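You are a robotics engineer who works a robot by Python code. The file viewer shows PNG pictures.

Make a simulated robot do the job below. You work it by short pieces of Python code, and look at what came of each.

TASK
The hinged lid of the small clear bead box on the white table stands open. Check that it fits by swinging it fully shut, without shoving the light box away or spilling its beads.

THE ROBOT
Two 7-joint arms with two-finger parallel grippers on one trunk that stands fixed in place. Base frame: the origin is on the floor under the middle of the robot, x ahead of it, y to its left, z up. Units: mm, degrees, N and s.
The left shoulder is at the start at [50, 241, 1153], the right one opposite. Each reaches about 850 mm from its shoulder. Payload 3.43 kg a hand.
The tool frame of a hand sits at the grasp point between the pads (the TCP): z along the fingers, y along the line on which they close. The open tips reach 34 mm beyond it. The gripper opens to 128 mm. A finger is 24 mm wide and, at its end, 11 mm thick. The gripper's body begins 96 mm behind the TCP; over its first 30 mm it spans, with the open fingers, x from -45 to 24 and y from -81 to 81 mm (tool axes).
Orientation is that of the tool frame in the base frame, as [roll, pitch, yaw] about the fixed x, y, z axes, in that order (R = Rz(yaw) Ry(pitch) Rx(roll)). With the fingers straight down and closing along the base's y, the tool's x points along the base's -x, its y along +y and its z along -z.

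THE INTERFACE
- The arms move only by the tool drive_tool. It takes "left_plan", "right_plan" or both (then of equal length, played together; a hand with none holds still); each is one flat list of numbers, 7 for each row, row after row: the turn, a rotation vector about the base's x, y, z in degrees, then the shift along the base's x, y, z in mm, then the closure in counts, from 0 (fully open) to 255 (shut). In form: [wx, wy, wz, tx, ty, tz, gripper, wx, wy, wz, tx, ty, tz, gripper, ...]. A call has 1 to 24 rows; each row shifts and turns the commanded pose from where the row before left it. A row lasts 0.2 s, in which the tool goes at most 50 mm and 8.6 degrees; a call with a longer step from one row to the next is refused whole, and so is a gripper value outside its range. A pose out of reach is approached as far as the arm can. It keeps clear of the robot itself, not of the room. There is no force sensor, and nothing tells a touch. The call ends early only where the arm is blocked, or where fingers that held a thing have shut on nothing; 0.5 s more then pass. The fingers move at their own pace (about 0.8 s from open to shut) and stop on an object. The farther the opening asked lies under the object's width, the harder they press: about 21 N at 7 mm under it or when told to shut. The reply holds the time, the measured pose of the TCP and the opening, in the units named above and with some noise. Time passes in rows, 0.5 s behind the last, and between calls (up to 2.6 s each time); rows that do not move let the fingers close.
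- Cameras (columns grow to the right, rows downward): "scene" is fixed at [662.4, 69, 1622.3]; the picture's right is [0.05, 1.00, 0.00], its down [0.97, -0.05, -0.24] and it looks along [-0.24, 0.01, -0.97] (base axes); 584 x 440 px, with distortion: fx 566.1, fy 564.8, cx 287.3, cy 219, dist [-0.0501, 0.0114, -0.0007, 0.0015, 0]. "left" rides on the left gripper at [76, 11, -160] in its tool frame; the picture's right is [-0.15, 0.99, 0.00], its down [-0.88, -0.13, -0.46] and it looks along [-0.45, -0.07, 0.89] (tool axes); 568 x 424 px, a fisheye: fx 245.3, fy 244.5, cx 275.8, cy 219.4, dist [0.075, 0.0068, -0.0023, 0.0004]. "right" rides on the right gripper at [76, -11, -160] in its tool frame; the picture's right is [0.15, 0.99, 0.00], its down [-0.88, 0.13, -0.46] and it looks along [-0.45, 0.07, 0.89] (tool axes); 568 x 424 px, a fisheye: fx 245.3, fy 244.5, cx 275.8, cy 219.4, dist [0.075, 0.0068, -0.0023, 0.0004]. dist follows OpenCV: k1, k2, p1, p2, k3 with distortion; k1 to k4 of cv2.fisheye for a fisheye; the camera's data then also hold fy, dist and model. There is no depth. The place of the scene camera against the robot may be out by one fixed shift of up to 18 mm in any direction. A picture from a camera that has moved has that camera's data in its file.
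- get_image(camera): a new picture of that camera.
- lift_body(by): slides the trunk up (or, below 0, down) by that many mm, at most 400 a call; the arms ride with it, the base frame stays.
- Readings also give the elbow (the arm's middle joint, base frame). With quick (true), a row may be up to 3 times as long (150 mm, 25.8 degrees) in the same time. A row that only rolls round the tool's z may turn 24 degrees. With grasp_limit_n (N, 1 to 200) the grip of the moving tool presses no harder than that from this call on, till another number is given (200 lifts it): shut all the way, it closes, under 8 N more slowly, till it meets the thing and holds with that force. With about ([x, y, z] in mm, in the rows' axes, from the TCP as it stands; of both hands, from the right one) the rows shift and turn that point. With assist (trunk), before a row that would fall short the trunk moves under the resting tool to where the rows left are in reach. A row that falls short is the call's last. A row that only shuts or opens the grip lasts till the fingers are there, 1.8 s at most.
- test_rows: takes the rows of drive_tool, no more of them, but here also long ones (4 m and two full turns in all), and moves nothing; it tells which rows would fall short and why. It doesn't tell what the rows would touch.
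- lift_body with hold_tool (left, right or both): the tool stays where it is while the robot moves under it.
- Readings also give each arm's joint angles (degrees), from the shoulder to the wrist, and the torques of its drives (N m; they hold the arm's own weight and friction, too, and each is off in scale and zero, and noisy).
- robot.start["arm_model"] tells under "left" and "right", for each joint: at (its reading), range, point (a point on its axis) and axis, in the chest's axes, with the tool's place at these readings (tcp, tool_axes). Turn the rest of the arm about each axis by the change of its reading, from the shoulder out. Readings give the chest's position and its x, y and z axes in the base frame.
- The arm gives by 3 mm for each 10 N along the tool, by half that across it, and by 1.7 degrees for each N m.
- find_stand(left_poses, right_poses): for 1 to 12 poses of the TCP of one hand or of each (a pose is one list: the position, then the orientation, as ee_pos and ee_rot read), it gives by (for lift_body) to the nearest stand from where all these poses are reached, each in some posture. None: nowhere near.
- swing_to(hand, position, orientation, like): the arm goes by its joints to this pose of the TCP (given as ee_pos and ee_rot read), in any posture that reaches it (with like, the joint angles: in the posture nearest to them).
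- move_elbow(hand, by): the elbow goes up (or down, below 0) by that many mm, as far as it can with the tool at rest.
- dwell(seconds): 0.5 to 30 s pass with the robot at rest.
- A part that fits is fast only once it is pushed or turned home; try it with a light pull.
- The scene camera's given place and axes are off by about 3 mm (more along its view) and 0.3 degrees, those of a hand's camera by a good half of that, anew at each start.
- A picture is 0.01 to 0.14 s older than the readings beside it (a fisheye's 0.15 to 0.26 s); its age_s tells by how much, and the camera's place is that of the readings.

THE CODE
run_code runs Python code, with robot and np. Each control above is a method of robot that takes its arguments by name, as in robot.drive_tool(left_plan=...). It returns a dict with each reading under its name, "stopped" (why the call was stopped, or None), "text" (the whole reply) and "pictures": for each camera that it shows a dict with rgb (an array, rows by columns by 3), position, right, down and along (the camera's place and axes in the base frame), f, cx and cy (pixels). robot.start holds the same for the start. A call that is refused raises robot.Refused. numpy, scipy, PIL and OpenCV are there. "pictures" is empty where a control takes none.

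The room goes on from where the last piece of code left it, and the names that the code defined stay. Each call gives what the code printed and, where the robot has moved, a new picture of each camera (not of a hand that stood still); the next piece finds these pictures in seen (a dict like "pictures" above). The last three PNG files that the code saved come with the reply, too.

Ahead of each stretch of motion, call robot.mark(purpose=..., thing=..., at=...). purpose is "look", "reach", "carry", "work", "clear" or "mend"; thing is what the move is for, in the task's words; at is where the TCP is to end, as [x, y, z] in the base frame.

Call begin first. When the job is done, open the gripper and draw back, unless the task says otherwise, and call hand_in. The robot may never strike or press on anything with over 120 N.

Request:
begin()

```text
The code runs in /workdir/runs/start0.
time: 0.0
left_ee_pos: [412.1, 298.4, 1070.3]
left_ee_rot: [-180.0, 0.0, -180.0]
left_grip_width: 127.9
left_joint angles: [-32.5, 127.7, 44.7, 106.7, 121.3, -86.3, 39.9]
left_joint torques: [8.84, 5.69, 6.4, -3.23, -0.09, -0.18, 0.03]
left_elbow: [170.6, 478.2, 1316.2]
right_ee_pos: [492.9, -124.1, 1078.8]
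right_ee_rot: [-179.9, 0.0, 179.9]
right_grip_width: 128.0
right_joint angles: [103.3, 25.9, -79.9, 82.3, -79.8, 107.1, -120.9]
right_joint torques: [13.23, -0.36, 5.91, -1.15, 0.04, -0.02, -0.07]
right_elbow: [325.6, -358.4, 1223.2]
trunk travel left (down, up): [-325.0, 76.0]
chest position: [-0.5, -1.0, 1153.5]
chest axes: [[1.0, 0.0, 0.0], [0.0, 1.0, 0.0], [0.0, 0.0, 1.0]]
at 0 s; pictures: scene, right, left
```

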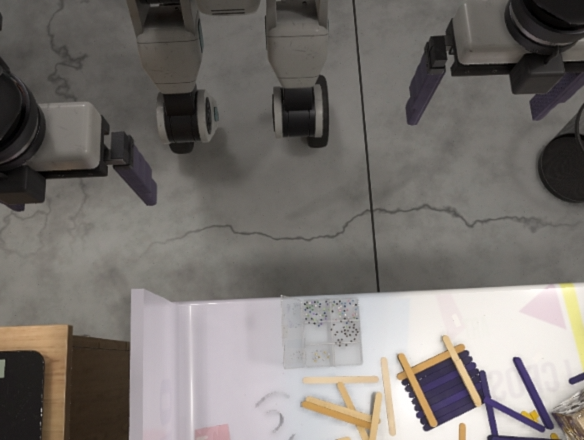

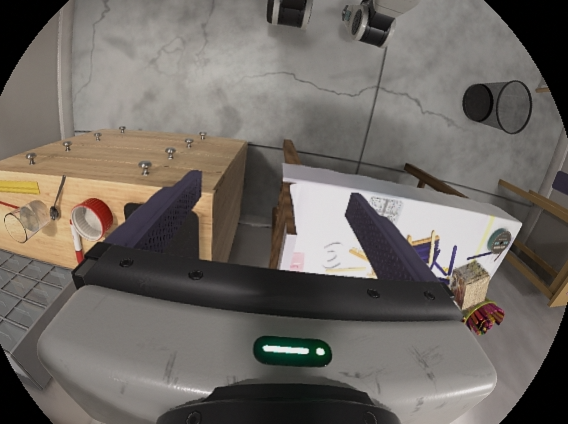

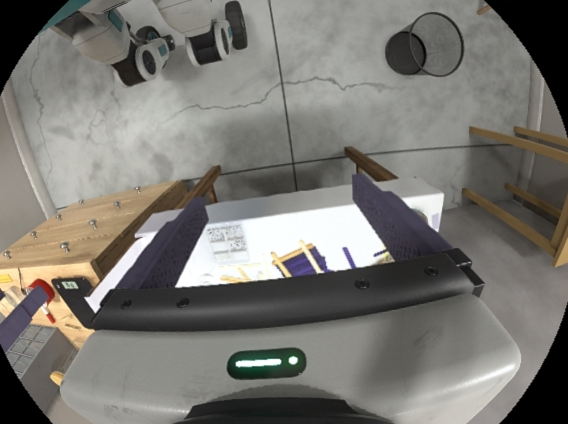

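```python
from PIL import Image
import cv2
print(robot.start.keys())
P=robot.start['pictures']
for k,v in P.items():
    print(k,{a:b for a,b in v.items() if a!='rgb'})
def crop(p,box,s,name):
    im=Image.fromarray(p['rgb'] if isinstance(p,dict) else p).crop(box)
    im=im.resize((im.width*s,im.height*s),Image.BICUBIC); im.save(name)
crop(P['scene'],(260,275,390,395),8,'a.png')
crop(P['left'],(185,200,275,285),10,'b.png')
crop(P['right'],(350,175,430,245),12,'c.png')
print(robot.start['arm_model'])
```

```text
dict_keys(['stopped', 'text', 'time', 'left_ee_pos', 'left_ee_rot', 'left_grip_width', 'left_joint angles', 'left_joint torques', 'left_elbow', 'right_ee_pos', 'right_ee_rot', 'right_grip_width', 'right_joint angles', 'right_joint torques', 'right_elbow', 'trunk travel left (down, up)', 'chest position', 'chest axes', 'pictures', 'arm_model'])
scene {'position': array([ 662.4,   69. , 1622.3]), 'right': array([0.0504, 0.9987, 0.    ]), 'down': array([ 0.9687, -0.0489, -0.2435]), 'along': array([-0.2432,  0.0123, -0.9699]), 'f': 566.1, 'cx': 287.3, 'cy': 219.0, 'fy': 564.8, 'dist': array([-0.0501,  0.0114, -0.0007,  0.0015,  0.    ]), 'model': 'radial', 'age_s': 0.11}
right {'position': array([ 417.6, -135.5, 1239.8]), 'right': array([-1.468e-01,  9.892e-01,  2.000e-04]), 'down': array([0.8806, 0.1306, 0.4555]), 'along': array([ 0.4504,  0.0671, -0.8903]), 'f': 245.3, 'cx': 275.8, 'cy': 219.4, 'fy': 244.5, 'dist': array([ 0.075 ,  0.0068, -0.0023,  0.0004]), 'model': 'fisheye', 'age_s': 0.209}
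left {'position': array([ 336.5,  309.6, 1229.7]), 'right': array([1.445e-01, 9.895e-01, 8.000e-04]), 'down': array([ 0.8805, -0.129 ,  0.4562]), 'along': array([ 0.4515, -0.0651, -0.8899]), 'f': 245.3, 'cx': 275.8, 'cy': 219.4, 'fy': 244.5, 'dist': array([ 0.075 ,  0.0068, -0.0023,  0.0004]), 'model': 'fisheye', 'age_s': 0.24}
{'left': {'at': [-32.52, 127.7, 44.71, 106.68, 121.31, -86.3, 39.9], 'range': [[-66.0, 170.0], [-23.0, 147.0], [-147.0, 147.0], [2.0, 144.0], [-164.0, 164.0], [-115.0, 115.0], [-172.0, 172.0]], 'point': [[50.0, 176.8, 0.0], [50.0, 241.2, 0.0], [80.6, 314.7, 48.0], [169.9, 477.8, 161.6], [254.9, 429.1, 165.8], [411.2, 298.7, 152.7], [411.3, 298.8, 97.7]], 'axis': [[0.0, -1.0, 0.0], [0.8432, 0.0, -0.5376], [-0.3288, -0.7912, -0.5157], [0.291, 0.4346, -0.8523], [-0.7663, 0.6392, 0.0643], [-0.6406, -0.7679, -0.0005], [-0.0006, -0.0002, 1.0]], 'slides': [False, False, False, False, False, False, False], 'tcp': [411.4, 298.8, -83.3], 'tool_axes': [[-1.0, -0.0012, -0.0006], [-0.0012, 1.0, 0.0002], [0.0006, 0.0002, -1.0]]}, 'right': {'at': [103.34, 25.85, -79.88, 82.31, -79.78, 107.14, -120.89], 'range': [[-66.0, 170.0], [-23.0, 147.0], [-147.0, 147.0], [2.0, 144.0], [-164.0, 164.0], [-115.0, 115.0], [-172.0, 172.0]], 'point': [[50.0, -176.7, 0.0], [50.0, -241.1, 0.0], [131.4, -281.7, 19.3], [329.0, -358.6, 69.8], [392.5, -291.0, 101.5], [492.6, -123.8, 161.8], [492.7, -123.7, 106.8]], 'axis': [[0.0, -1.0, 0.0], [0.2308, 0.0, -0.973], [0.8756, -0.4361, 0.2077], [-0.3017, -0.1581, 0.9402], [0.491, 0.8196, 0.2953], [-0.8578, 0.514, -0.0001], [0.0004, 0.0005, -1.0]], 'slides': [False, False, False, False, False, False, False], 'tcp': [492.7, -123.6, -74.2], 'tool_axes': [[-1.0, 0.0006, -0.0004], [0.0006, 1.0, 0.0005], [0.0004, 0.0005, -1.0]]}}
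at 0 s; pictures: a.png, b.png, c.png
```

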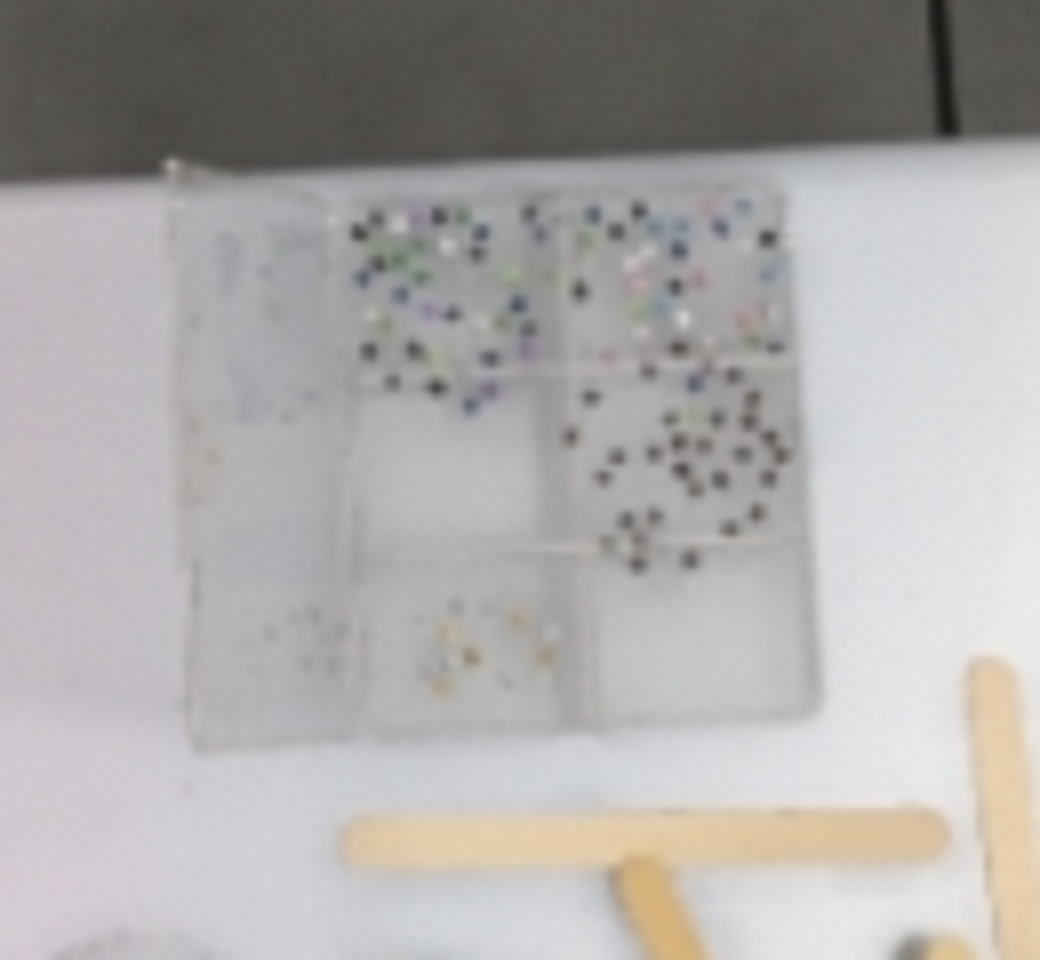

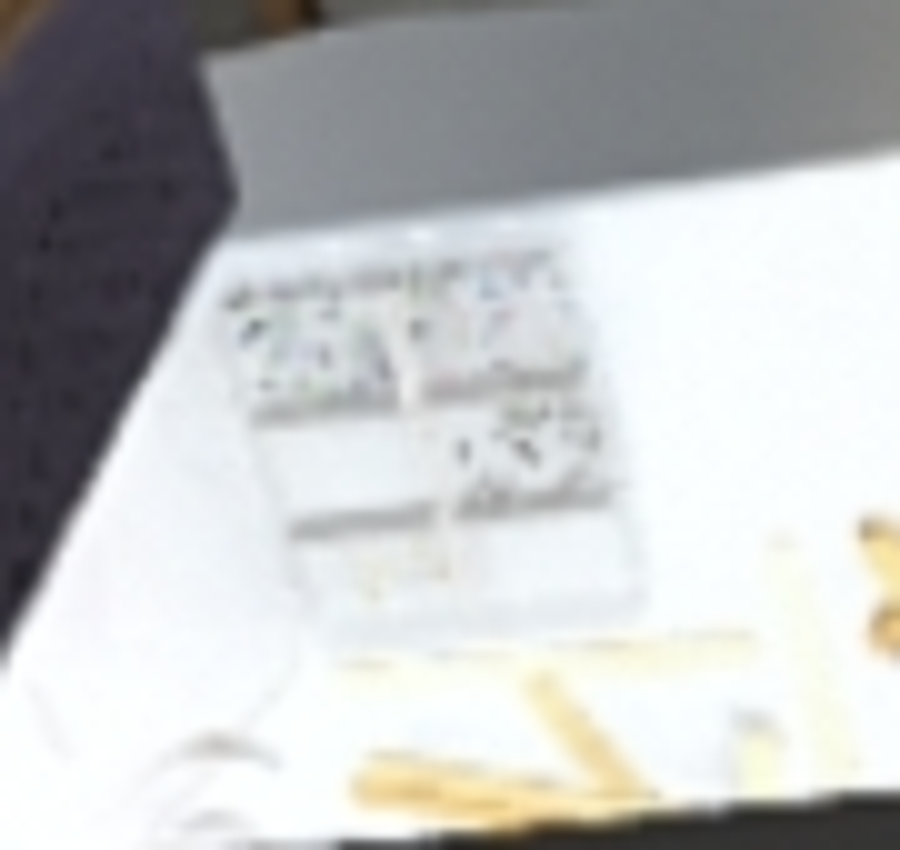

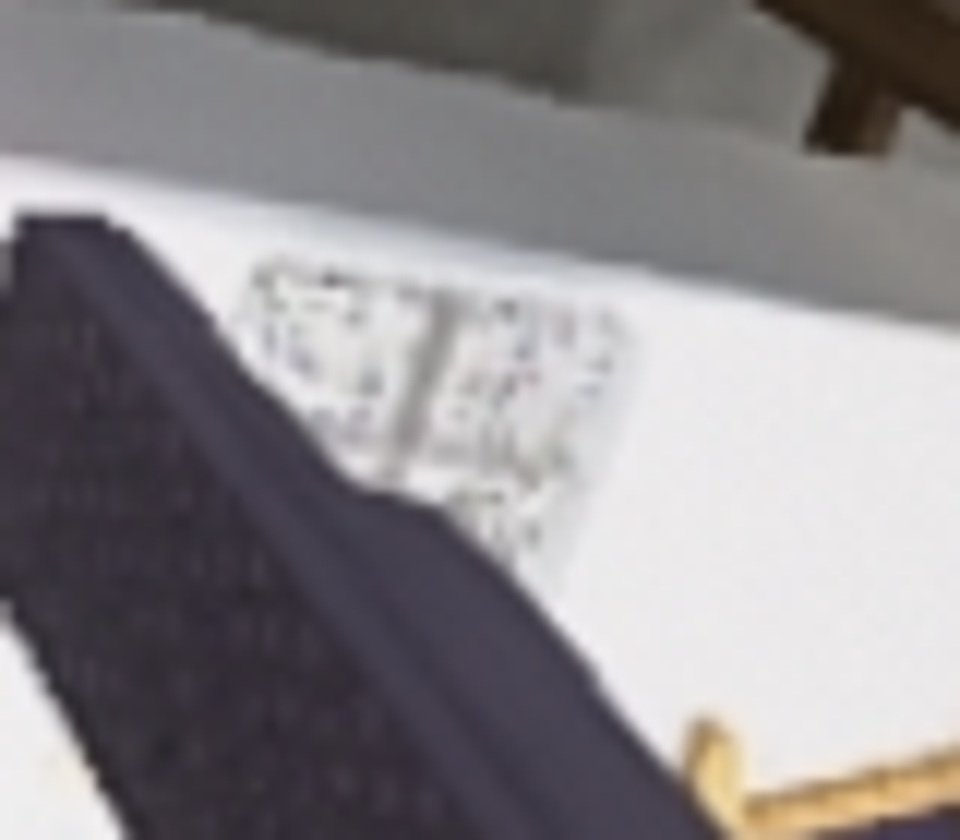

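```python
def Kof(p): return np.array([[p['f'],0,p['cx']],[0,p['fy'],p['cy']],[0,0,1.]])
def Rof(p): return np.array([p['right'],p['down'],p['along']])
def ray(p,u,v):
    pt=np.array([[[u,v]]],float)
    if p['model']=='fisheye': n=cv2.fisheye.undistortPoints(pt,Kof(p),np.array(p['dist']))[0,0]
    else: n=cv2.undistortPoints(pt,Kof(p),np.array(p['dist']))[0,0]
    d=Rof(p).T@np.array([n[0],n[1],1]); return np.array(p['position']),d/np.linalg.norm(d)
def proj(p,X):
    X=np.atleast_2d(np.array(X,float)); c=(X-p['position'])@Rof(p).T
    if p['model']=='fisheye': r=cv2.fisheye.projectPoints(c[None],np.zeros(3),np.zeros(3),Kof(p),np.array(p['dist']))[0][0]
    else: r=cv2.projectPoints(c,np.zeros(3),np.zeros(3),Kof(p),np.array(p['dist']))[0][:,0]
    return r
def onz(p,u,v,z):
    o,d=ray(p,u,v); return o+d*(z-o[2])/d[2]
def tri(obs):
    A=np.zeros((3,3));b=np.zeros(3);R=[]
    for p,u,v in obs:
        o,d=ray(p,u,v);M=np.eye(3)-np.outer(d,d);A+=M;b+=M@o;R.append((o,M))
    X=np.linalg.solve(A,b); return X,[round(np.linalg.norm(M@(X-o)),1) for o,M in R]
def avg(cam,n=10):
    ims=[]
    for i in range(n):
        r=robot.get_image(camera=cam); p=r['pictures'][cam]; ims.append(p['rgb'].astype(float))
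    q=dict(p); q['f32']=np.mean(ims,0); q['rgb']=q['f32'].round().astype(np.uint8); return q
A0={c:avg(c,12) for c in ['scene','left','right']}
def crop2(p,box,s,name,lo=0,hi=255,pts=None,lines=None):
    a=p.get('f32',p['rgb']).astype(np.float32)[box[1]:box[3],box[0]:box[2]]
    a=cv2.resize(a,None,fx=s,fy=s,interpolation=cv2.INTER_CUBIC)
    a=np.clip((a-lo)/(hi-lo)*255,0,255).astype(np.uint8).copy()
    def T(q): return (int(round((q[0]-box[0]+.5)*s)),int(round((q[1]-box[1]+.5)*s)))
    if pts is not None:
        for q in proj(p,pts): cv2.circle(a,T(q),3,(255,0,0),1)
    if lines is not None:
        for L in lines:
            for i in range(len(L)-1):
                q=proj(p,np.linspace(L[i],L[i+1],8))
                for j in range(7): cv2.line(a,T(q[j]),T(q[j+1]),(255,0,0),1)
    Image.fromarray(a).save(name)
crop2(A0['scene'],(260,275,390,395),8,'a.png',130,230)
crop2(A0['left'],(165,195,275,290),9,'b.png',190,255)
crop2(A0['right'],(320,170,430,285),8,'c.png',170,255)
```

```text
at 0 s; pictures: a.png, b.png, c.png
```

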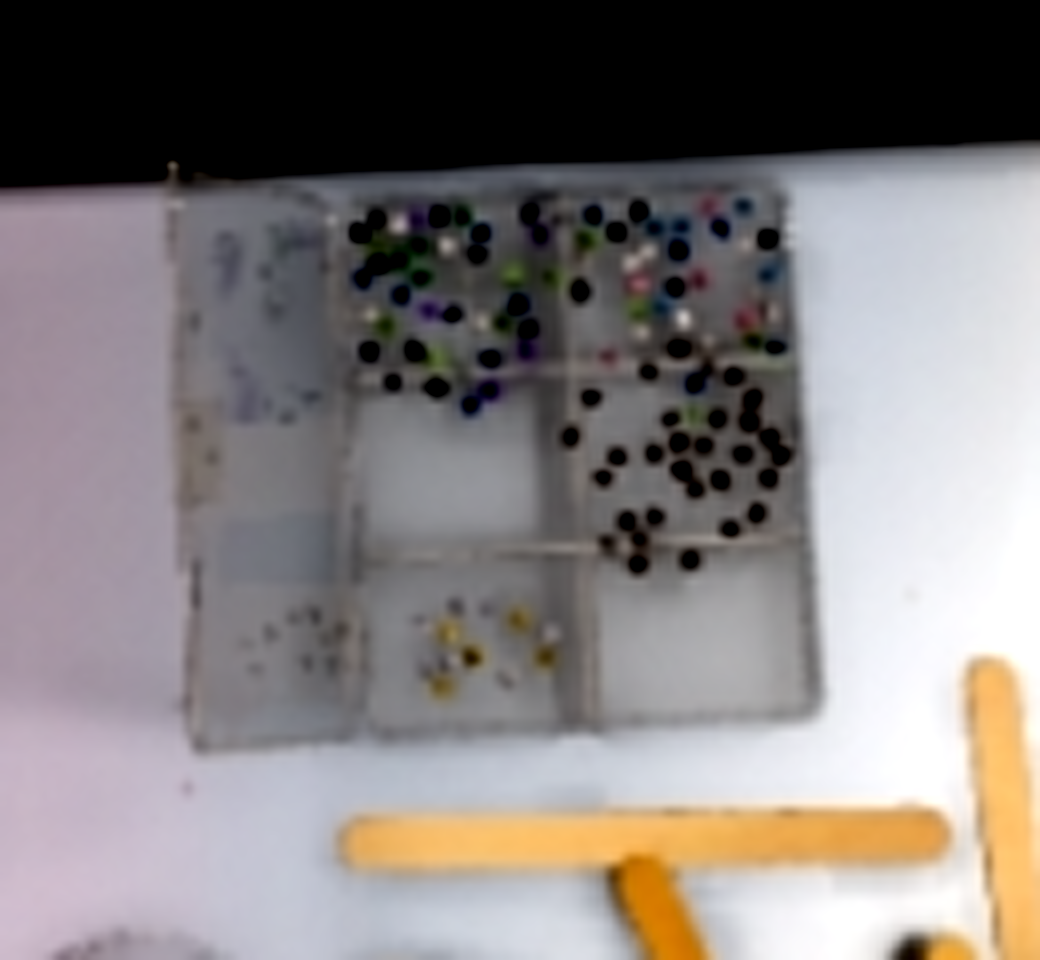

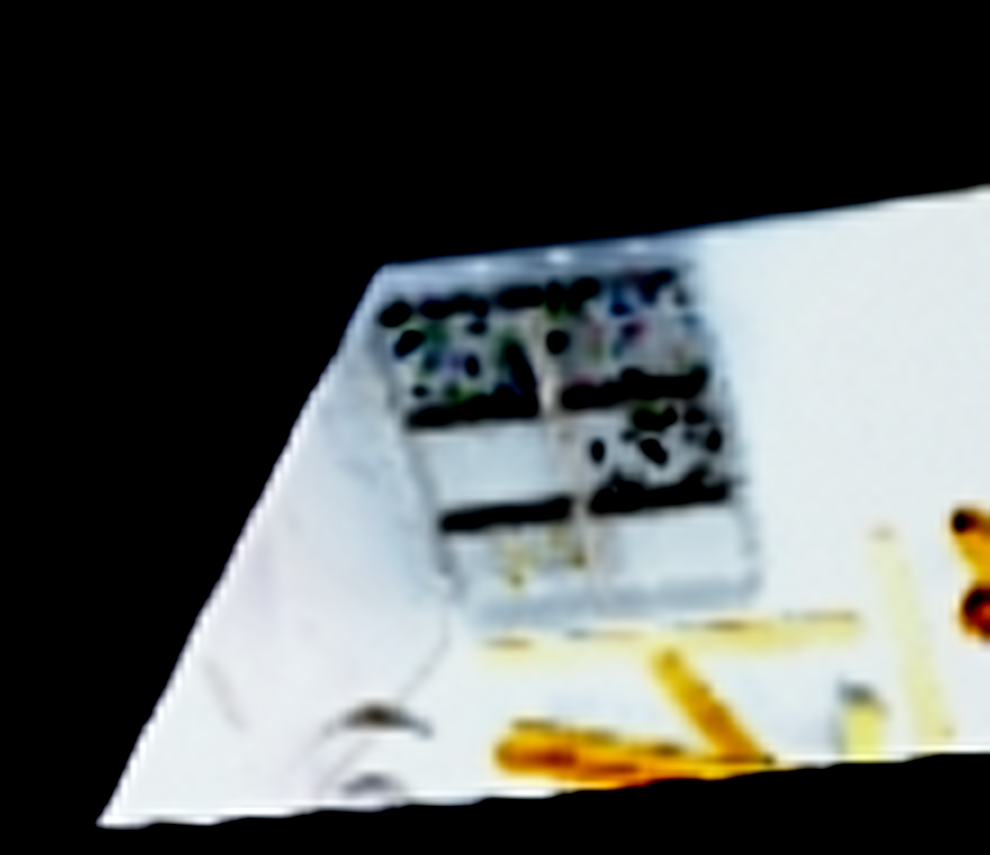

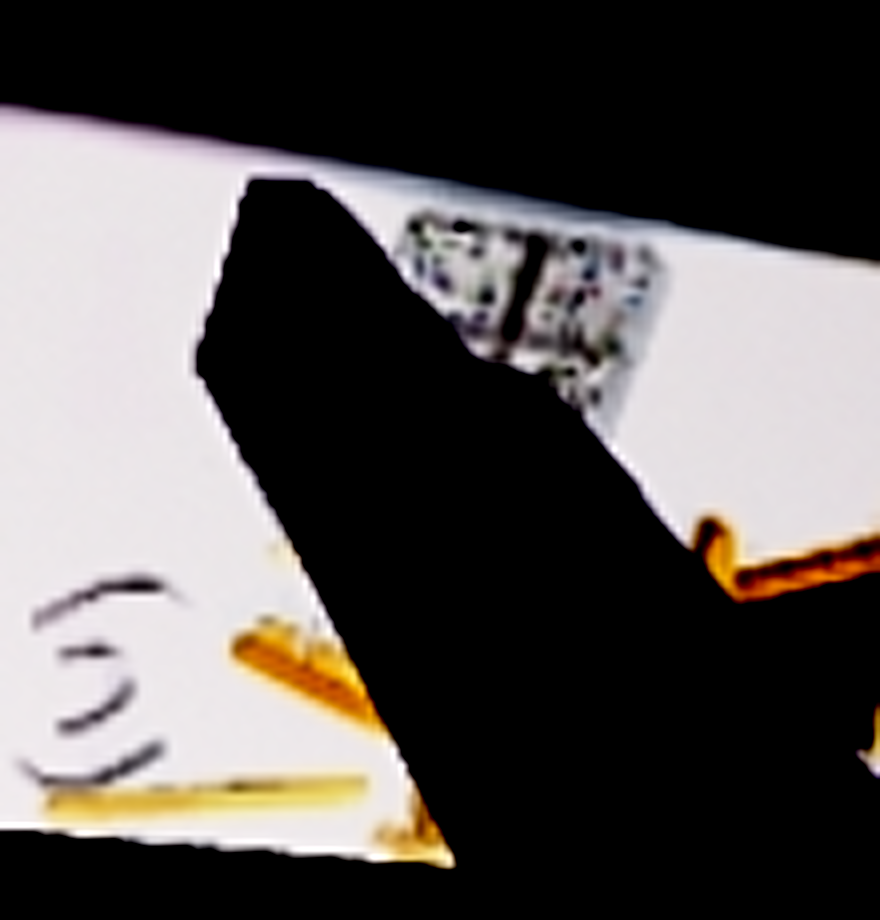

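```python
S=lambda u,v:(A0['scene'],260+u/8-.5,275+v/8-.5)
L=lambda u,v:(A0['left'],165+u/9-.5,195+v/9-.5)
Rr=lambda u,v:(A0['right'],320+u/8-.5,170+v/8-.5)
print('stick a',tri([S(343,845),L(478,658)]))
print('stick b',tri([S(948,835),L(862,630)]))
print('stick c',tri([S(990,658),L(880,525)]))
print('box far +y',tri([S(820,712),L(760,600)]))
print('box near +y',tri([S(785,185),L(692,268),Rr(668,262)]))
print('bead',tri([S(580,291),L(557,341)]))
print('bead y',tri([S(440,686),L(515,578)]))
print('lid far top',tri([S(197,748),L(300,800)]))
crop2(A0['scene'],(110,260,584,440),3,'a.png')
crop2(A0['left'],(80,160,480,320),3,'b.png')
crop2(A0['right'],(260,130,540,340),4,'c.png')
```

```text
stick a (array([697.53921831,  97.77852616, 738.35681875]), [np.float64(9.0), np.float64(9.0)])
stick b (array([700.07800229, 210.70182137, 741.55234168]), [np.float64(7.5), np.float64(7.5)])
stick c (array([667.82870492, 221.63606595, 738.59919051]), [np.float64(7.2), np.float64(7.2)])
box far +y (array([676.54817097, 187.2377389 , 754.0812437 ]), [np.float64(8.1), np.float64(8.1)])
box near +y (array([578.0240546 , 189.10873681, 747.32885869]), [np.float64(8.3), np.float64(8.2), np.float64(0.4)])
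bead (array([596.00582104, 148.63419569, 742.60255967]), [np.float64(8.4), np.float64(8.4)])
bead y (array([669.00012703, 117.50479629, 741.57600761]), [np.float64(8.7), np.float64(8.7)])
lid far top (array([677.58964868,  71.5368811 , 818.69382849]), [np.float64(9.0), np.float64(9.0)])
at 0 s; pictures: a.png, b.png, c.png
```

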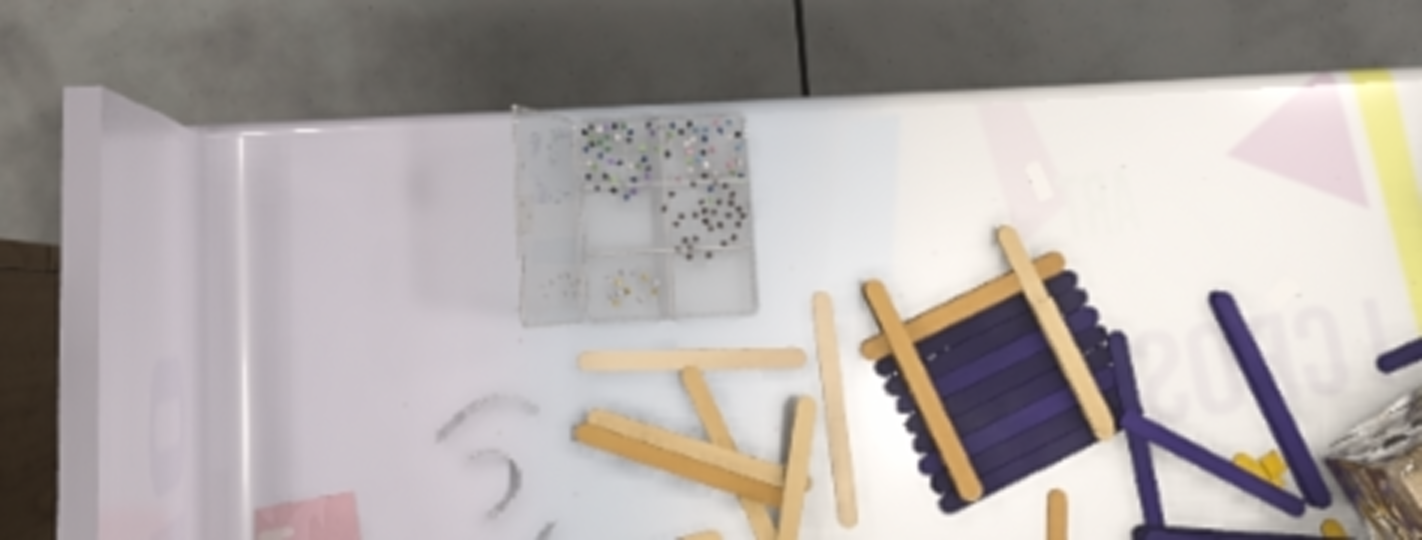

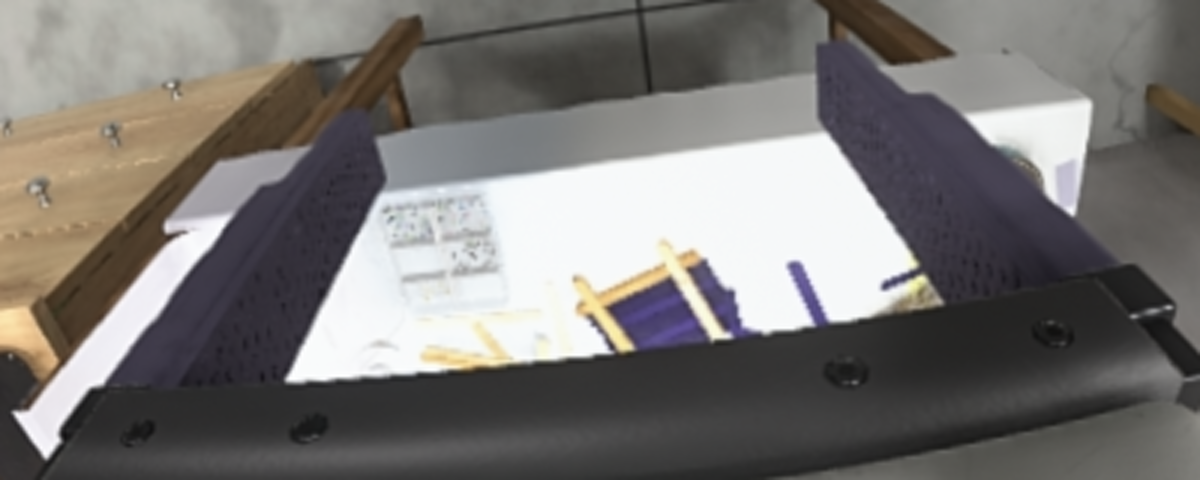

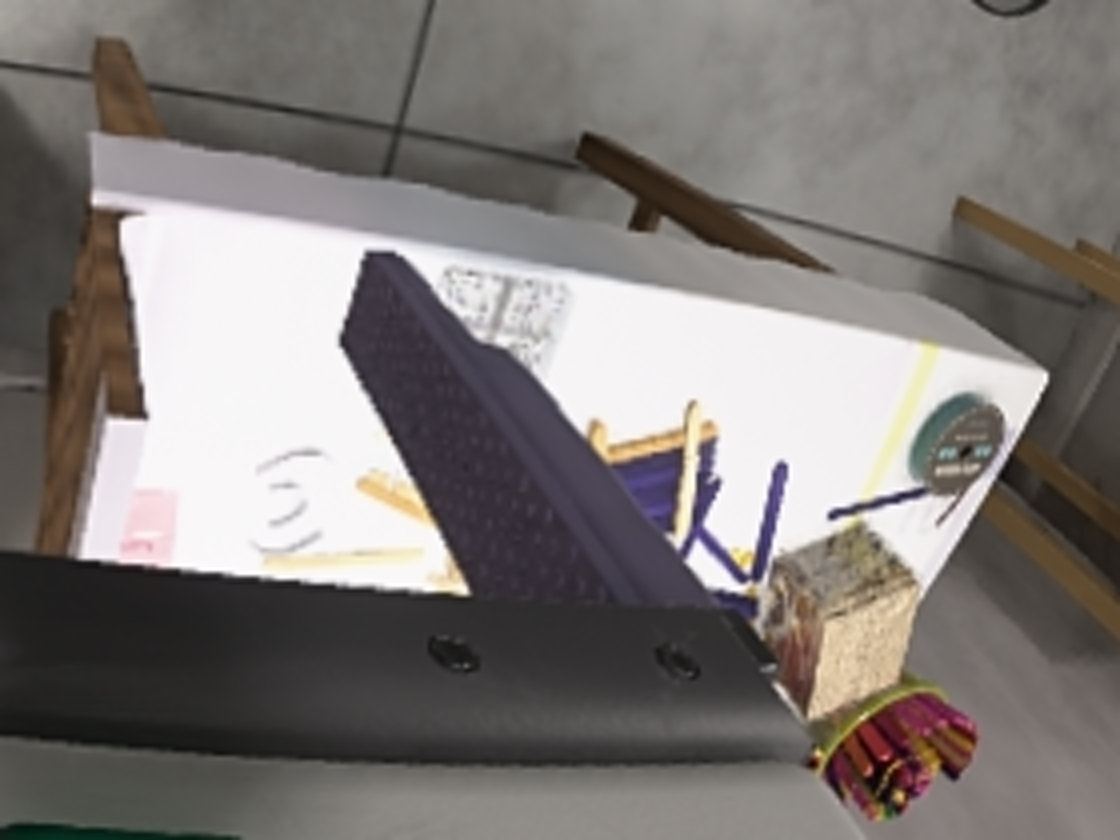

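```python
from scipy.optimize import least_squares
S3=lambda u,v:('scene',110+u/3-.5,260+v/3-.5)
L3=lambda u,v:('left',80+u/3-.5,160+v/3-.5)
R3=lambda u,v:('right',260+u/4-.5,130+v/4-.5)
C=[[S3(1005,228),L3(664,241),R3(693,401)],[S3(870,281),L3(577,277),R3(596,421)],[S3(1219,293),L3(794,262),R3(781,463)],[S3(573,432),L3(422,355),R3(358,483)],[S3(1064,259),L3(698,255),R3(718,429)]]
for c in C: print(tri([(A0[k],u,v) for k,u,v in c[1:]]))
def shifted(p,s):
    q=dict(p); q['position']=np.array(p['position'])+s; return q
def res(s):
    out=[]
    cams=dict(A0); cams['scene']=shifted(A0['scene'],s)
    for c in C:
        X,_=tri([(cams[k],u,v) for k,u,v in c])
        for k,u,v in c: out+=list(proj(cams[k],X)[0]-[u,v])
    return np.r_[out,s/15]
r=least_squares(res,np.zeros(3)); print(r.x,np.round(r.fun,1))
sh=r.x; SC=shifted(A0['scene'],sh)
S=lambda u,v:(SC,260+u/8-.5,275+v/8-.5)
print('stick a',tri([S(343,845),L(478,658)]))
print('stick b',tri([S(948,835),L(862,630)]))
print('stick c',tri([S(990,658),L(880,525)]))
print('box far +y',tri([S(820,712),L(760,600)]))
print('box near +y',tri([S(785,185),L(692,268),Rr(668,262)]))
print('bead',tri([S(580,291),L(557,341)]))
print('bead y',tri([S(440,686),L(515,578)]))
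print('lid far top',tri([S(197,748),L(300,800)]))
for z in (750,760):
    print([onz(*S(u,v),z).round(1) for u,v in [(335,205),(785,185),(820,712),(365,735)]])
for z in (820,830,840):
    print([onz(*S(u,v),z).round(1) for u,v in [(172,165),(197,748)]])
```

```text
(array([647.70786088, 323.76642309, 732.28773801]), [np.float64(3.7), np.float64(3.7)])
(array([669.7979365 , 250.68813246, 736.22101071]), [np.float64(3.2), np.float64(3.2)])
(array([685.13191341, 428.75757056, 732.6497134 ]), [np.float64(3.3), np.float64(3.3)])
(array([736.64266159, 101.23234057, 734.60980908]), [np.float64(2.8), np.float64(2.8)])
(array([661.91506516, 349.45382675, 738.55013757]), [np.float64(3.0), np.float64(3.0)])
[  9.01771168  13.95450712 -14.38881392] [-0.1  0.1 -0.5 -1.5  0.2  1.3 -0.5  0.1 -0.2 -1.3  0.3  1.2 -0.  -0.2
 -0.3 -1.2  0.1  1.1  0.9  0.4 -0.7 -1.   0.1  0.9 -0.3 -0.7  0.  -1.1
 -0.2  1.2  0.6  0.9 -1. ]
stick a (array([701.82408136, 104.55913369, 738.57753657]), [np.float64(0.9), np.float64(0.9)])
stick b (array([705.56970474, 216.3531798 , 739.33334619]), [np.float64(0.5), np.float64(0.5)])
stick c (array([673.73857461, 227.24820948, 735.49639066]), [np.float64(0.1), np.float64(0.1)])
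box far +y (array([682.03360652, 193.01708959, 752.03519312]), [np.float64(0.8), np.float64(0.8)])
box near +y (array([583.21069451, 194.65869752, 740.53813475]), [np.float64(0.4), np.float64(2.2), np.float64(2.5)])
bead (array([601.65401627, 154.7261054 , 740.46364078]), [np.float64(0.3), np.float64(0.3)])
bead y (array([673.78355339, 123.99158411, 741.06125027]), [np.float64(0.7), np.float64(0.7)])
lid far top (array([681.80825819,  78.69061708, 819.17516872]), [np.float64(0.7), np.float64(0.7)])
[array([583.8, 108.6, 750. ]), array([584.4, 193.8, 750. ]), array([681.7, 192.6, 750. ]), array([681.5, 108.6, 750. ])]
[array([584.8, 108.3, 760. ]), array([585.4, 192.5, 760. ]), array([681.6, 191.3, 760. ]), array([681.4, 108.3, 760. ])]
[array([582.6,  78.7, 820. ]), array([681.4,  78.1, 820. ])]
[array([583.7,  78.7, 830. ]), array([681.3,  78.2, 830. ])]
[array([584.9,  78.8, 840. ]), array([681.1,  78.2, 840. ])]
at 0 s; pictures: none, as the robot has not moved
```

```python
from scipy.spatial.transform import Rotation as Rot
def Rtool(a):
    a=np.radians(a); return np.array([[-np.cos(a),0,-np.sin(a)],[0,1,0],[np.sin(a),0,-np.cos(a)]]).T
for hand in ('left','right'):
  for a in (40,):
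    p0=np.array(robot.start[hand+'_ee_pos'])
    W=[p0,[545,50,880],[615,45,850],[615,100,850],[615,150,825],[615,175,785]]
    rows=[]
    for i in range(1,len(W)):
        rows+=[0,-a if i==1 else 0,0]+list(np.array(W[i],float)-W[i-1])+[255]
    r=robot.test_rows(**{hand+'_plan':[float(x) for x in rows]})
    print(hand,a,r['text'])
```

```text
left 40 left hand would fall short: row 1, 2, 3, 4, 5 (row 1: joint 1, 2 at its end (1 is at the shoulder); short by 106.0 mm and 12.0 degrees; another posture of the arm reaches the last pose; with assist the robot looks for a place from which the rows are in reach)
right 40 right hand would fall short: row 4, 5 (row 4: the arm would meet the robot's body; short by 23.0 mm and 0.0 degrees; no clear posture reaches the last pose from here; it does with the tool turned by [23.0, 0.0, 19.0] degrees about the base axes; with assist the robot looks for a place from which the rows are in reach)
at 0 s; pictures: scene
```

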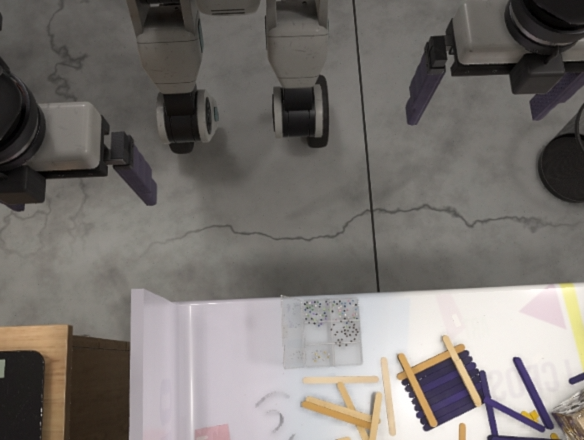

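```python
def Rt(a,yaw=0,roll=0): return Rot.from_euler('x',roll,degrees=True).as_matrix()@Rot.from_euler('z',yaw,degrees=True).as_matrix()@Rtool(a)
def eul(R): return [float(x) for x in Rot.from_matrix(R).as_euler('xyz',degrees=True)]
def Rread(e): return Rot.from_euler('xyz',e,degrees=True).as_matrix()
W0=[[545,40,880],[615,40,850],[615,100,850],[615,150,825],[615,180,780]]
for hand,opts in (('right',[(40,20,0),(40,35,0),(40,0,20),(40,0,30),(30,0,20),(30,0,30),(40,20,20),(45,45,0),(45,60,0),(20,0,20)]),('left',[(0,0,0),(20,0,0),(20,0,-20),(30,-30,0),(40,-45,0)])):
  for o in opts:
    R=Rt(*o); rv=Rot.from_matrix(R@Rread(robot.start[hand+'_ee_rot']).T).as_rotvec(degrees=True)
    W=[np.array(robot.start[hand+'_ee_pos'])]+W0
    rows=[]
    for i in range(1,len(W)):
        rows+=list(rv if i==1 else np.zeros(3))+list(np.array(W[i],float)-W[i-1])+[255]
    r=robot.test_rows(**{hand+'_plan':[float(x) for x in rows]})
    print(hand,o,r['text'])
for o in [(40,0,0),(40,20,0),(40,0,20)]:
    print(o,robot.find_stand(right_poses=[list(map(float,w))+eul(Rt(*o)) for w in W0])['text'])
print(robot.find_stand(left_poses=[list(map(float,w))+eul(Rt(40)) for w in W0])['text'])
```

```text
right (40, 20, 0) right hand would fall short: row 5 (row 5: the arm would meet the robot's body; short by 19.0 mm and 0.0 degrees; the last pose is in reach with the trunk moved by -150.0 mm; with assist the robot looks for a place from which the rows are in reach)
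right (40, 35, 0) every row is in reach
right (40, 0, 20) right hand would fall short: row 5 (row 5: the arm would meet the robot's body; short by 5.0 mm and 0.0 degrees; the last pose is in reach with the trunk moved by -100.0 mm; with assist the robot looks for a place from which the rows are in reach)
right (40, 0, 30) every row is in reach
right (30, 0, 20) right hand would fall short: row 5 (row 5: the arm would meet the robot's body; short by 12.0 mm and 0.0 degrees; the last pose is in reach with the trunk moved by -50.0 mm; with assist the robot looks for a place from which the rows are in reach)
right (30, 0, 30) every row is in reach
right (40, 20, 20) every row is in reach
right (45, 45, 0) every row is in reach
right (45, 60, 0) right hand would fall short: row 2, 3, 4, 5 (row 2: joint 7 at its end (1 is at the shoulder); short by 48.0 mm and 0.0 degrees; another posture of the arm reaches the last pose; with assist the robot looks for a place from which the rows are in reach)
right (20, 0, 20) right hand would fall short: row 5 (row 5: the arm would meet the robot's body; short by 38.0 mm and 0.0 degrees; no clear posture reaches the last pose from here; it does with the tool turned by [20.0, -22.0, 0.0] degrees about the base axes; with assist the robot looks for a place from which the rows are in reach)
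left (0, 0, 0) left hand would fall short: row 1, 2, 3, 4, 5 (row 1: joint 1, 2 at its end (1 is at the shoulder); short by 162.0 mm and 0.0 degrees; another posture of the arm reaches the last pose; with assist the robot looks for a place from which the rows are in reach)
left (20, 0, 0) left hand would fall short: row 1, 2, 3, 4, 5 (row 1: joint 1, 2 at its end (1 is at the shoulder); short by 132.0 mm and 8.0 degrees; another posture of the arm reaches the last pose; with assist the robot looks for a place from which the rows are in reach)
left (20, 0, -20) left hand would fall short: row 1, 2, 3, 4, 5 (row 1: joint 1, 2 at its end (1 is at the shoulder); short by 77.0 mm and 6.0 degrees; another posture of the arm reaches the last pose; with assist the robot looks for a place from which the rows are in reach)
left (30, -30, 0) left hand would fall short: row 1, 2, 3, 4, 5 (row 1: joint 1, 2 at its end (1 is at the shoulder); short by 86.0 mm and 10.0 degrees; another posture of the arm reaches the last pose; with assist the robot looks for a place from which the rows are in reach)
left (40, -45, 0) left hand would fall short: row 1, 2, 3, 4, 5 (row 1: joint 1, 2 at its end (1 is at the shoulder); short by 50.0 mm and 8.0 degrees; another posture of the arm reaches the last pose; with assist the robot looks for a place from which the rows are in reach)
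(40, 0, 0) by: None
(40, 20, 0) by: -100.0
(40, 0, 20) by: -100.0
by: 0.0
at 0 s; pictures: scene
```

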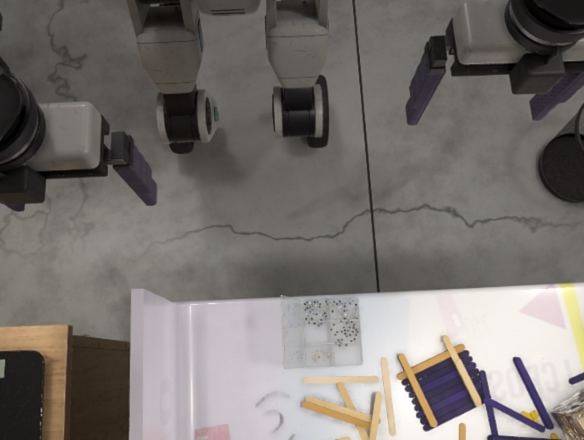

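```python
# side wall of the table
for z in (800,830,860,890): print(z,onz(SC,143.5,289,z).round(),onz(SC,131,289,z).round())
print('edge',onz(SC,200,301.5,735).round())
RT=Rt(42,38)
cur={'p':np.array(robot.start['right_ee_pos'],float),'R':Rread(robot.start['right_ee_rot'])}
def rows_from(pts,Rs=None,g=255):
    rows=[];p=cur['p'];R=cur['R']
    for i,q in enumerate(pts):
        Rn=R if Rs is None else Rs[i]
        rows+=list(Rot.from_matrix(Rn@R.T).as_rotvec(degrees=True))+list(np.array(q,float)-p)+[g]
        p=np.array(q,float);R=Rn
    return [float(x) for x in rows],p,R
def go(pts,Rs=None,g=255):
    rows,p,R=rows_from(pts,Rs,g)
    r=robot.drive_tool(right_plan=rows)
    cur['p'],cur['R']=p,R
    print(r['stopped'],r['right_ee_pos'],r['right_ee_rot'],r['right_grip_width'],r['right_joint angles'],r['right_joint torques'],'cmd',p.round(1))
    return r
def line(p1,R1,n):
    t=np.arange(1,n+1)/n; s=t*t*(3-2*t)
    rv=Rot.from_matrix(R1@cur['R'].T).as_rotvec()
    return [cur['p']+(np.array(p1,float)-cur['p'])*k for k in s],[Rot.from_rotvec(rv*k).as_matrix()@cur['R'] for k in s]
tgt=[575,5,880]
pts,Rs=line(tgt,RT,12)
more=[[612,45,835],[612,100,840],[612,150,815],[612,175,775]]
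t=robot.test_rows(right_plan=rows_from(pts+more,Rs+[RT]*4)[0])['text'];print(t)
if 'every row' in t:
    robot.mark(purpose='reach',thing='lid of the bead box',at=tgt)
    r=go(pts,Rs)
```

```text
800 [ 562. -118.  800.] [ 561. -136.  800.]
830 [ 566. -111.  830.] [ 565. -128.  830.]
860 [ 570. -103.  860.] [ 569. -120.  860.]
890 [574. -96. 890.] [ 574. -112.  890.]
edge [577. -47. 735.]
every row is in reach
None [574.7, 4.4, 880.1] [179.7, 42.1, -142.0] 0.0 [79.5, 27.0, -94.2, 95.9, -128.5, 48.1, -135.7] [12.75, 0.12, 7.05, 0.85, -0.44, -0.61, -0.09] cmd [575.   5. 880.]
at 3 s; pictures: scene, right
```

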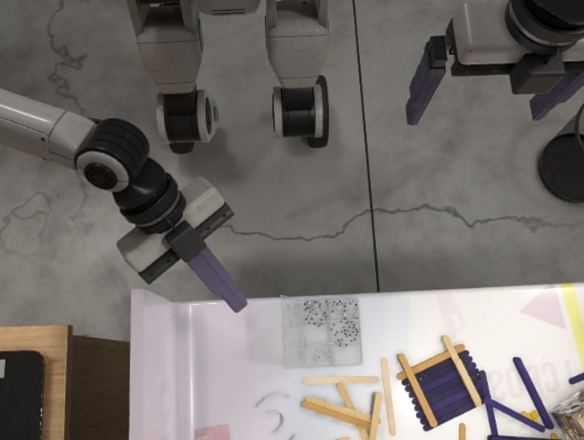

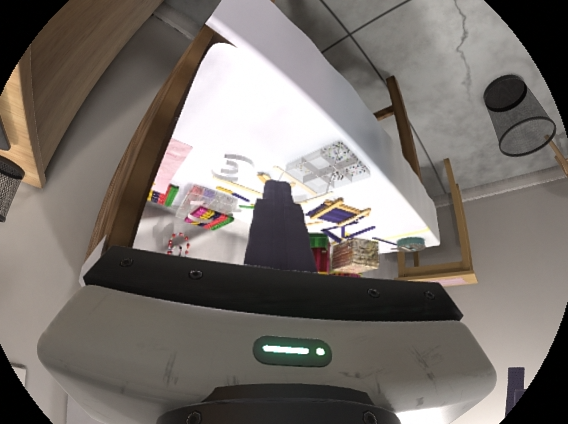

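```python
A1={c:avg(c,12) for c in ['scene','right']}
def boxlines(x0=583.5,x1=682,y0=108.5,y1=193,z0=735,z1=753,ang=110.5):
    w=y1-y0;c,s=np.cos(np.radians(ang)),np.sin(np.radians(ang))
    f=lambda z:np.array([[x0,y0,z],[x1,y0,z],[x1,y1,z],[x0,y1,z],[x0,y0,z]])
    return [f(z0),f(z1),np.array([[x0,y0,z1],[x0,y0+w*c,z1+w*s],[x1,y0+w*c,z1+w*s],[x1,y0,z1]])]
crop2(A1['right'],(255,120,385,220),9,'a.png',130,255)
crop2(A1['right'],(255,120,385,220),9,'b.png',130,255,lines=boxlines())
def tipl(p,R):
    return [np.array([p+R@np.array(v) for v in [[12,11,34],[12,-11,34],[-12,-11,34],[-12,11,34],[12,11,34]]])]
crop2(shifted(A1['scene'],sh),(200,260,390,395),6,'c.png',lines=boxlines()+tipl(np.array(r['right_ee_pos']),Rread(r['right_ee_rot'])))
```

```text
at 3 s; pictures: a.png, b.png, c.png
```

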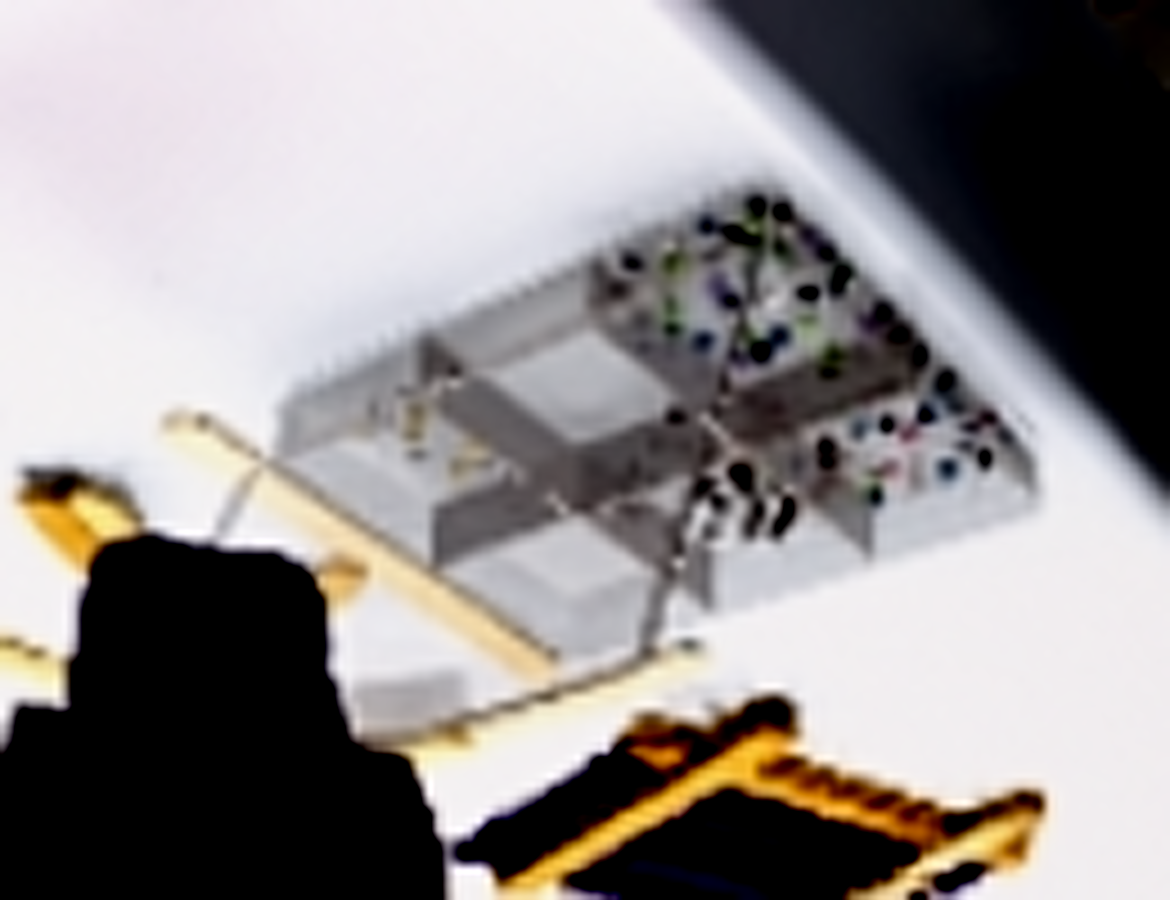

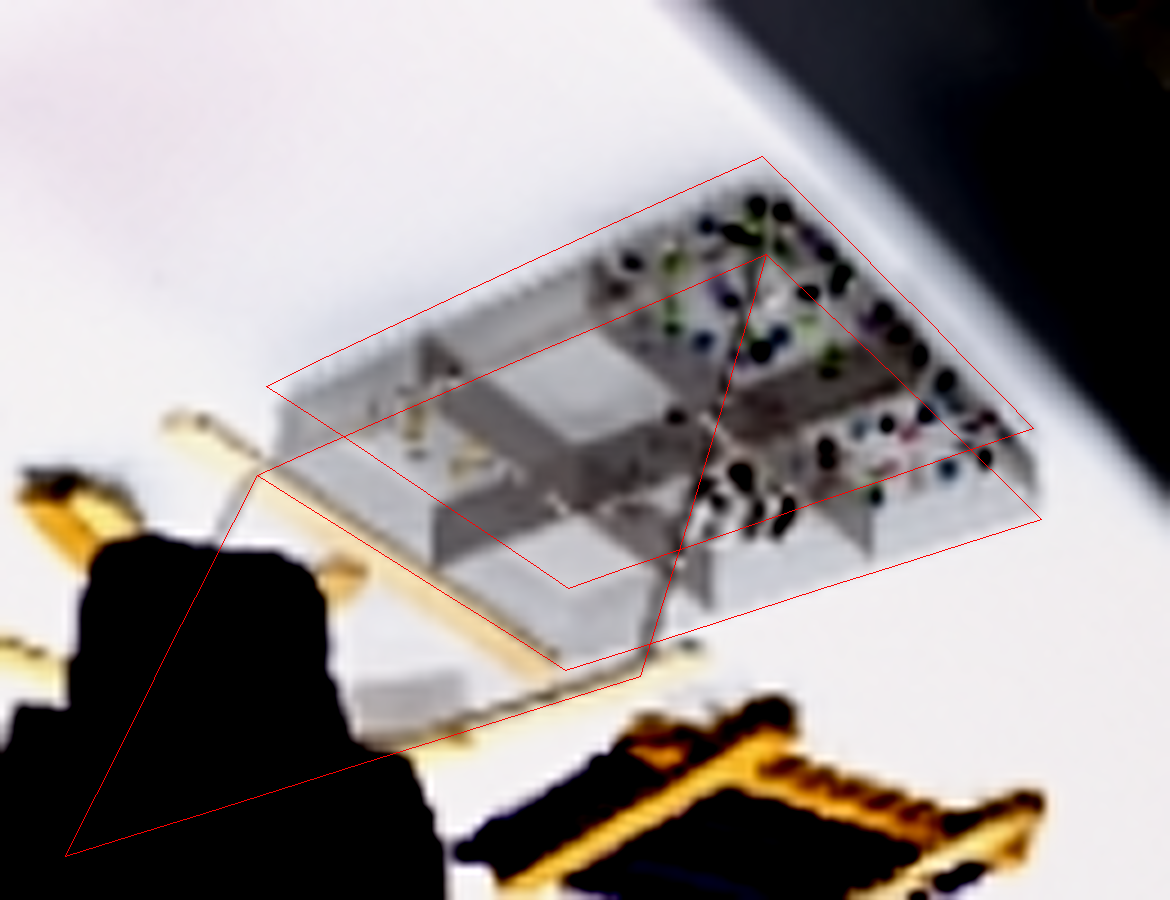

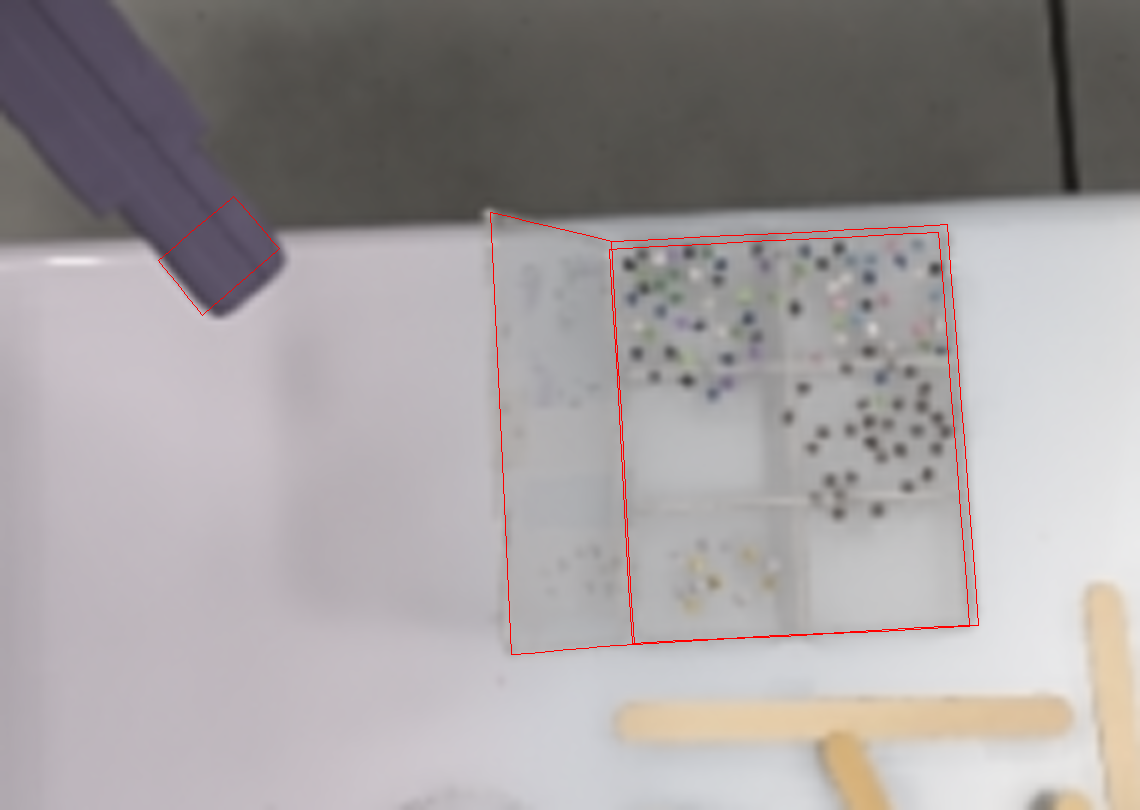

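```python
H=np.array([108.,753.]); TH=2.0
vA=RT@np.array([-12,11,34.]); vB=RT@np.array([12,11,34.])
def tcp_at(th,rad,v,x=617):
    t=np.radians(th);u=np.array([np.cos(t),np.sin(t)]);n=np.array([-np.sin(t),np.cos(t)])
    q=H+u*rad+n*TH-v[1:]; return np.array([x,q[0],q[1]])
pre=tcp_at(117,75,vA)
p0=cur['p'].copy()
pts=[p0+(pre-p0)*k for k in (0.1,0.32,0.58,0.78,0.92,1.0)]
robot.mark(purpose='reach',thing='lid of the bead box',at=[float(x) for x in pre])
arc=[tcp_at(th,75-(117-th)*0.07,vA) for th in np.linspace(113,78,9)]
print(np.round(pts+arc,1))
r=go(pts)
robot.mark(purpose='work',thing='lid of the bead box',at=[float(x) for x in arc[-1]])
r=go(arc)
A2={c:avg(c,6) for c in ['scene','right']}
crop2(A2['right'],(200,90,400,250),6,'b.png',100,255,lines=boxlines(ang=78))
crop2(shifted(A2['scene'],sh),(240,260,390,395),7,'c.png',lines=boxlines(ang=78))
```

```text
[[579.2   8.9 875.6]
 [588.4  17.5 866. ]
 [599.4  27.6 854.6]
 [607.8  35.4 845.8]
 [613.6  40.9 839.7]
 [617.   44.  836.2]
 [617.   48.8 838.2]
 [617.   54.2 840.1]
 [617.   59.7 841.6]
 [617.   65.2 842.6]
 [617.   70.8 843.2]
 [617.   76.4 843.4]
 [617.   82.  843.1]
 [617.   87.5 842.4]
 [617.   92.9 841.3]]
None [616.9, 44.0, 836.1] [179.8, 42.0, -141.9] 0.0 [75.9, 15.8, -95.5, 77.2, -126.7, 41.6, -141.3] [14.03, -0.32, 6.58, 0.82, -0.27, -0.53, -0.09] cmd [617.   44.  836.2]
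None [615.9, 94.4, 841.1] [179.8, 42.0, -141.9] 0.0 [76.1, 7.5, -95.2, 70.8, -127.1, 43.2, -139.6] [13.86, -1.72, 6.02, 0.4, -0.2, -0.63, -0.16] cmd [617.   92.9 841.3]
at 7 s; pictures: scene, right, b.png, c.png
```

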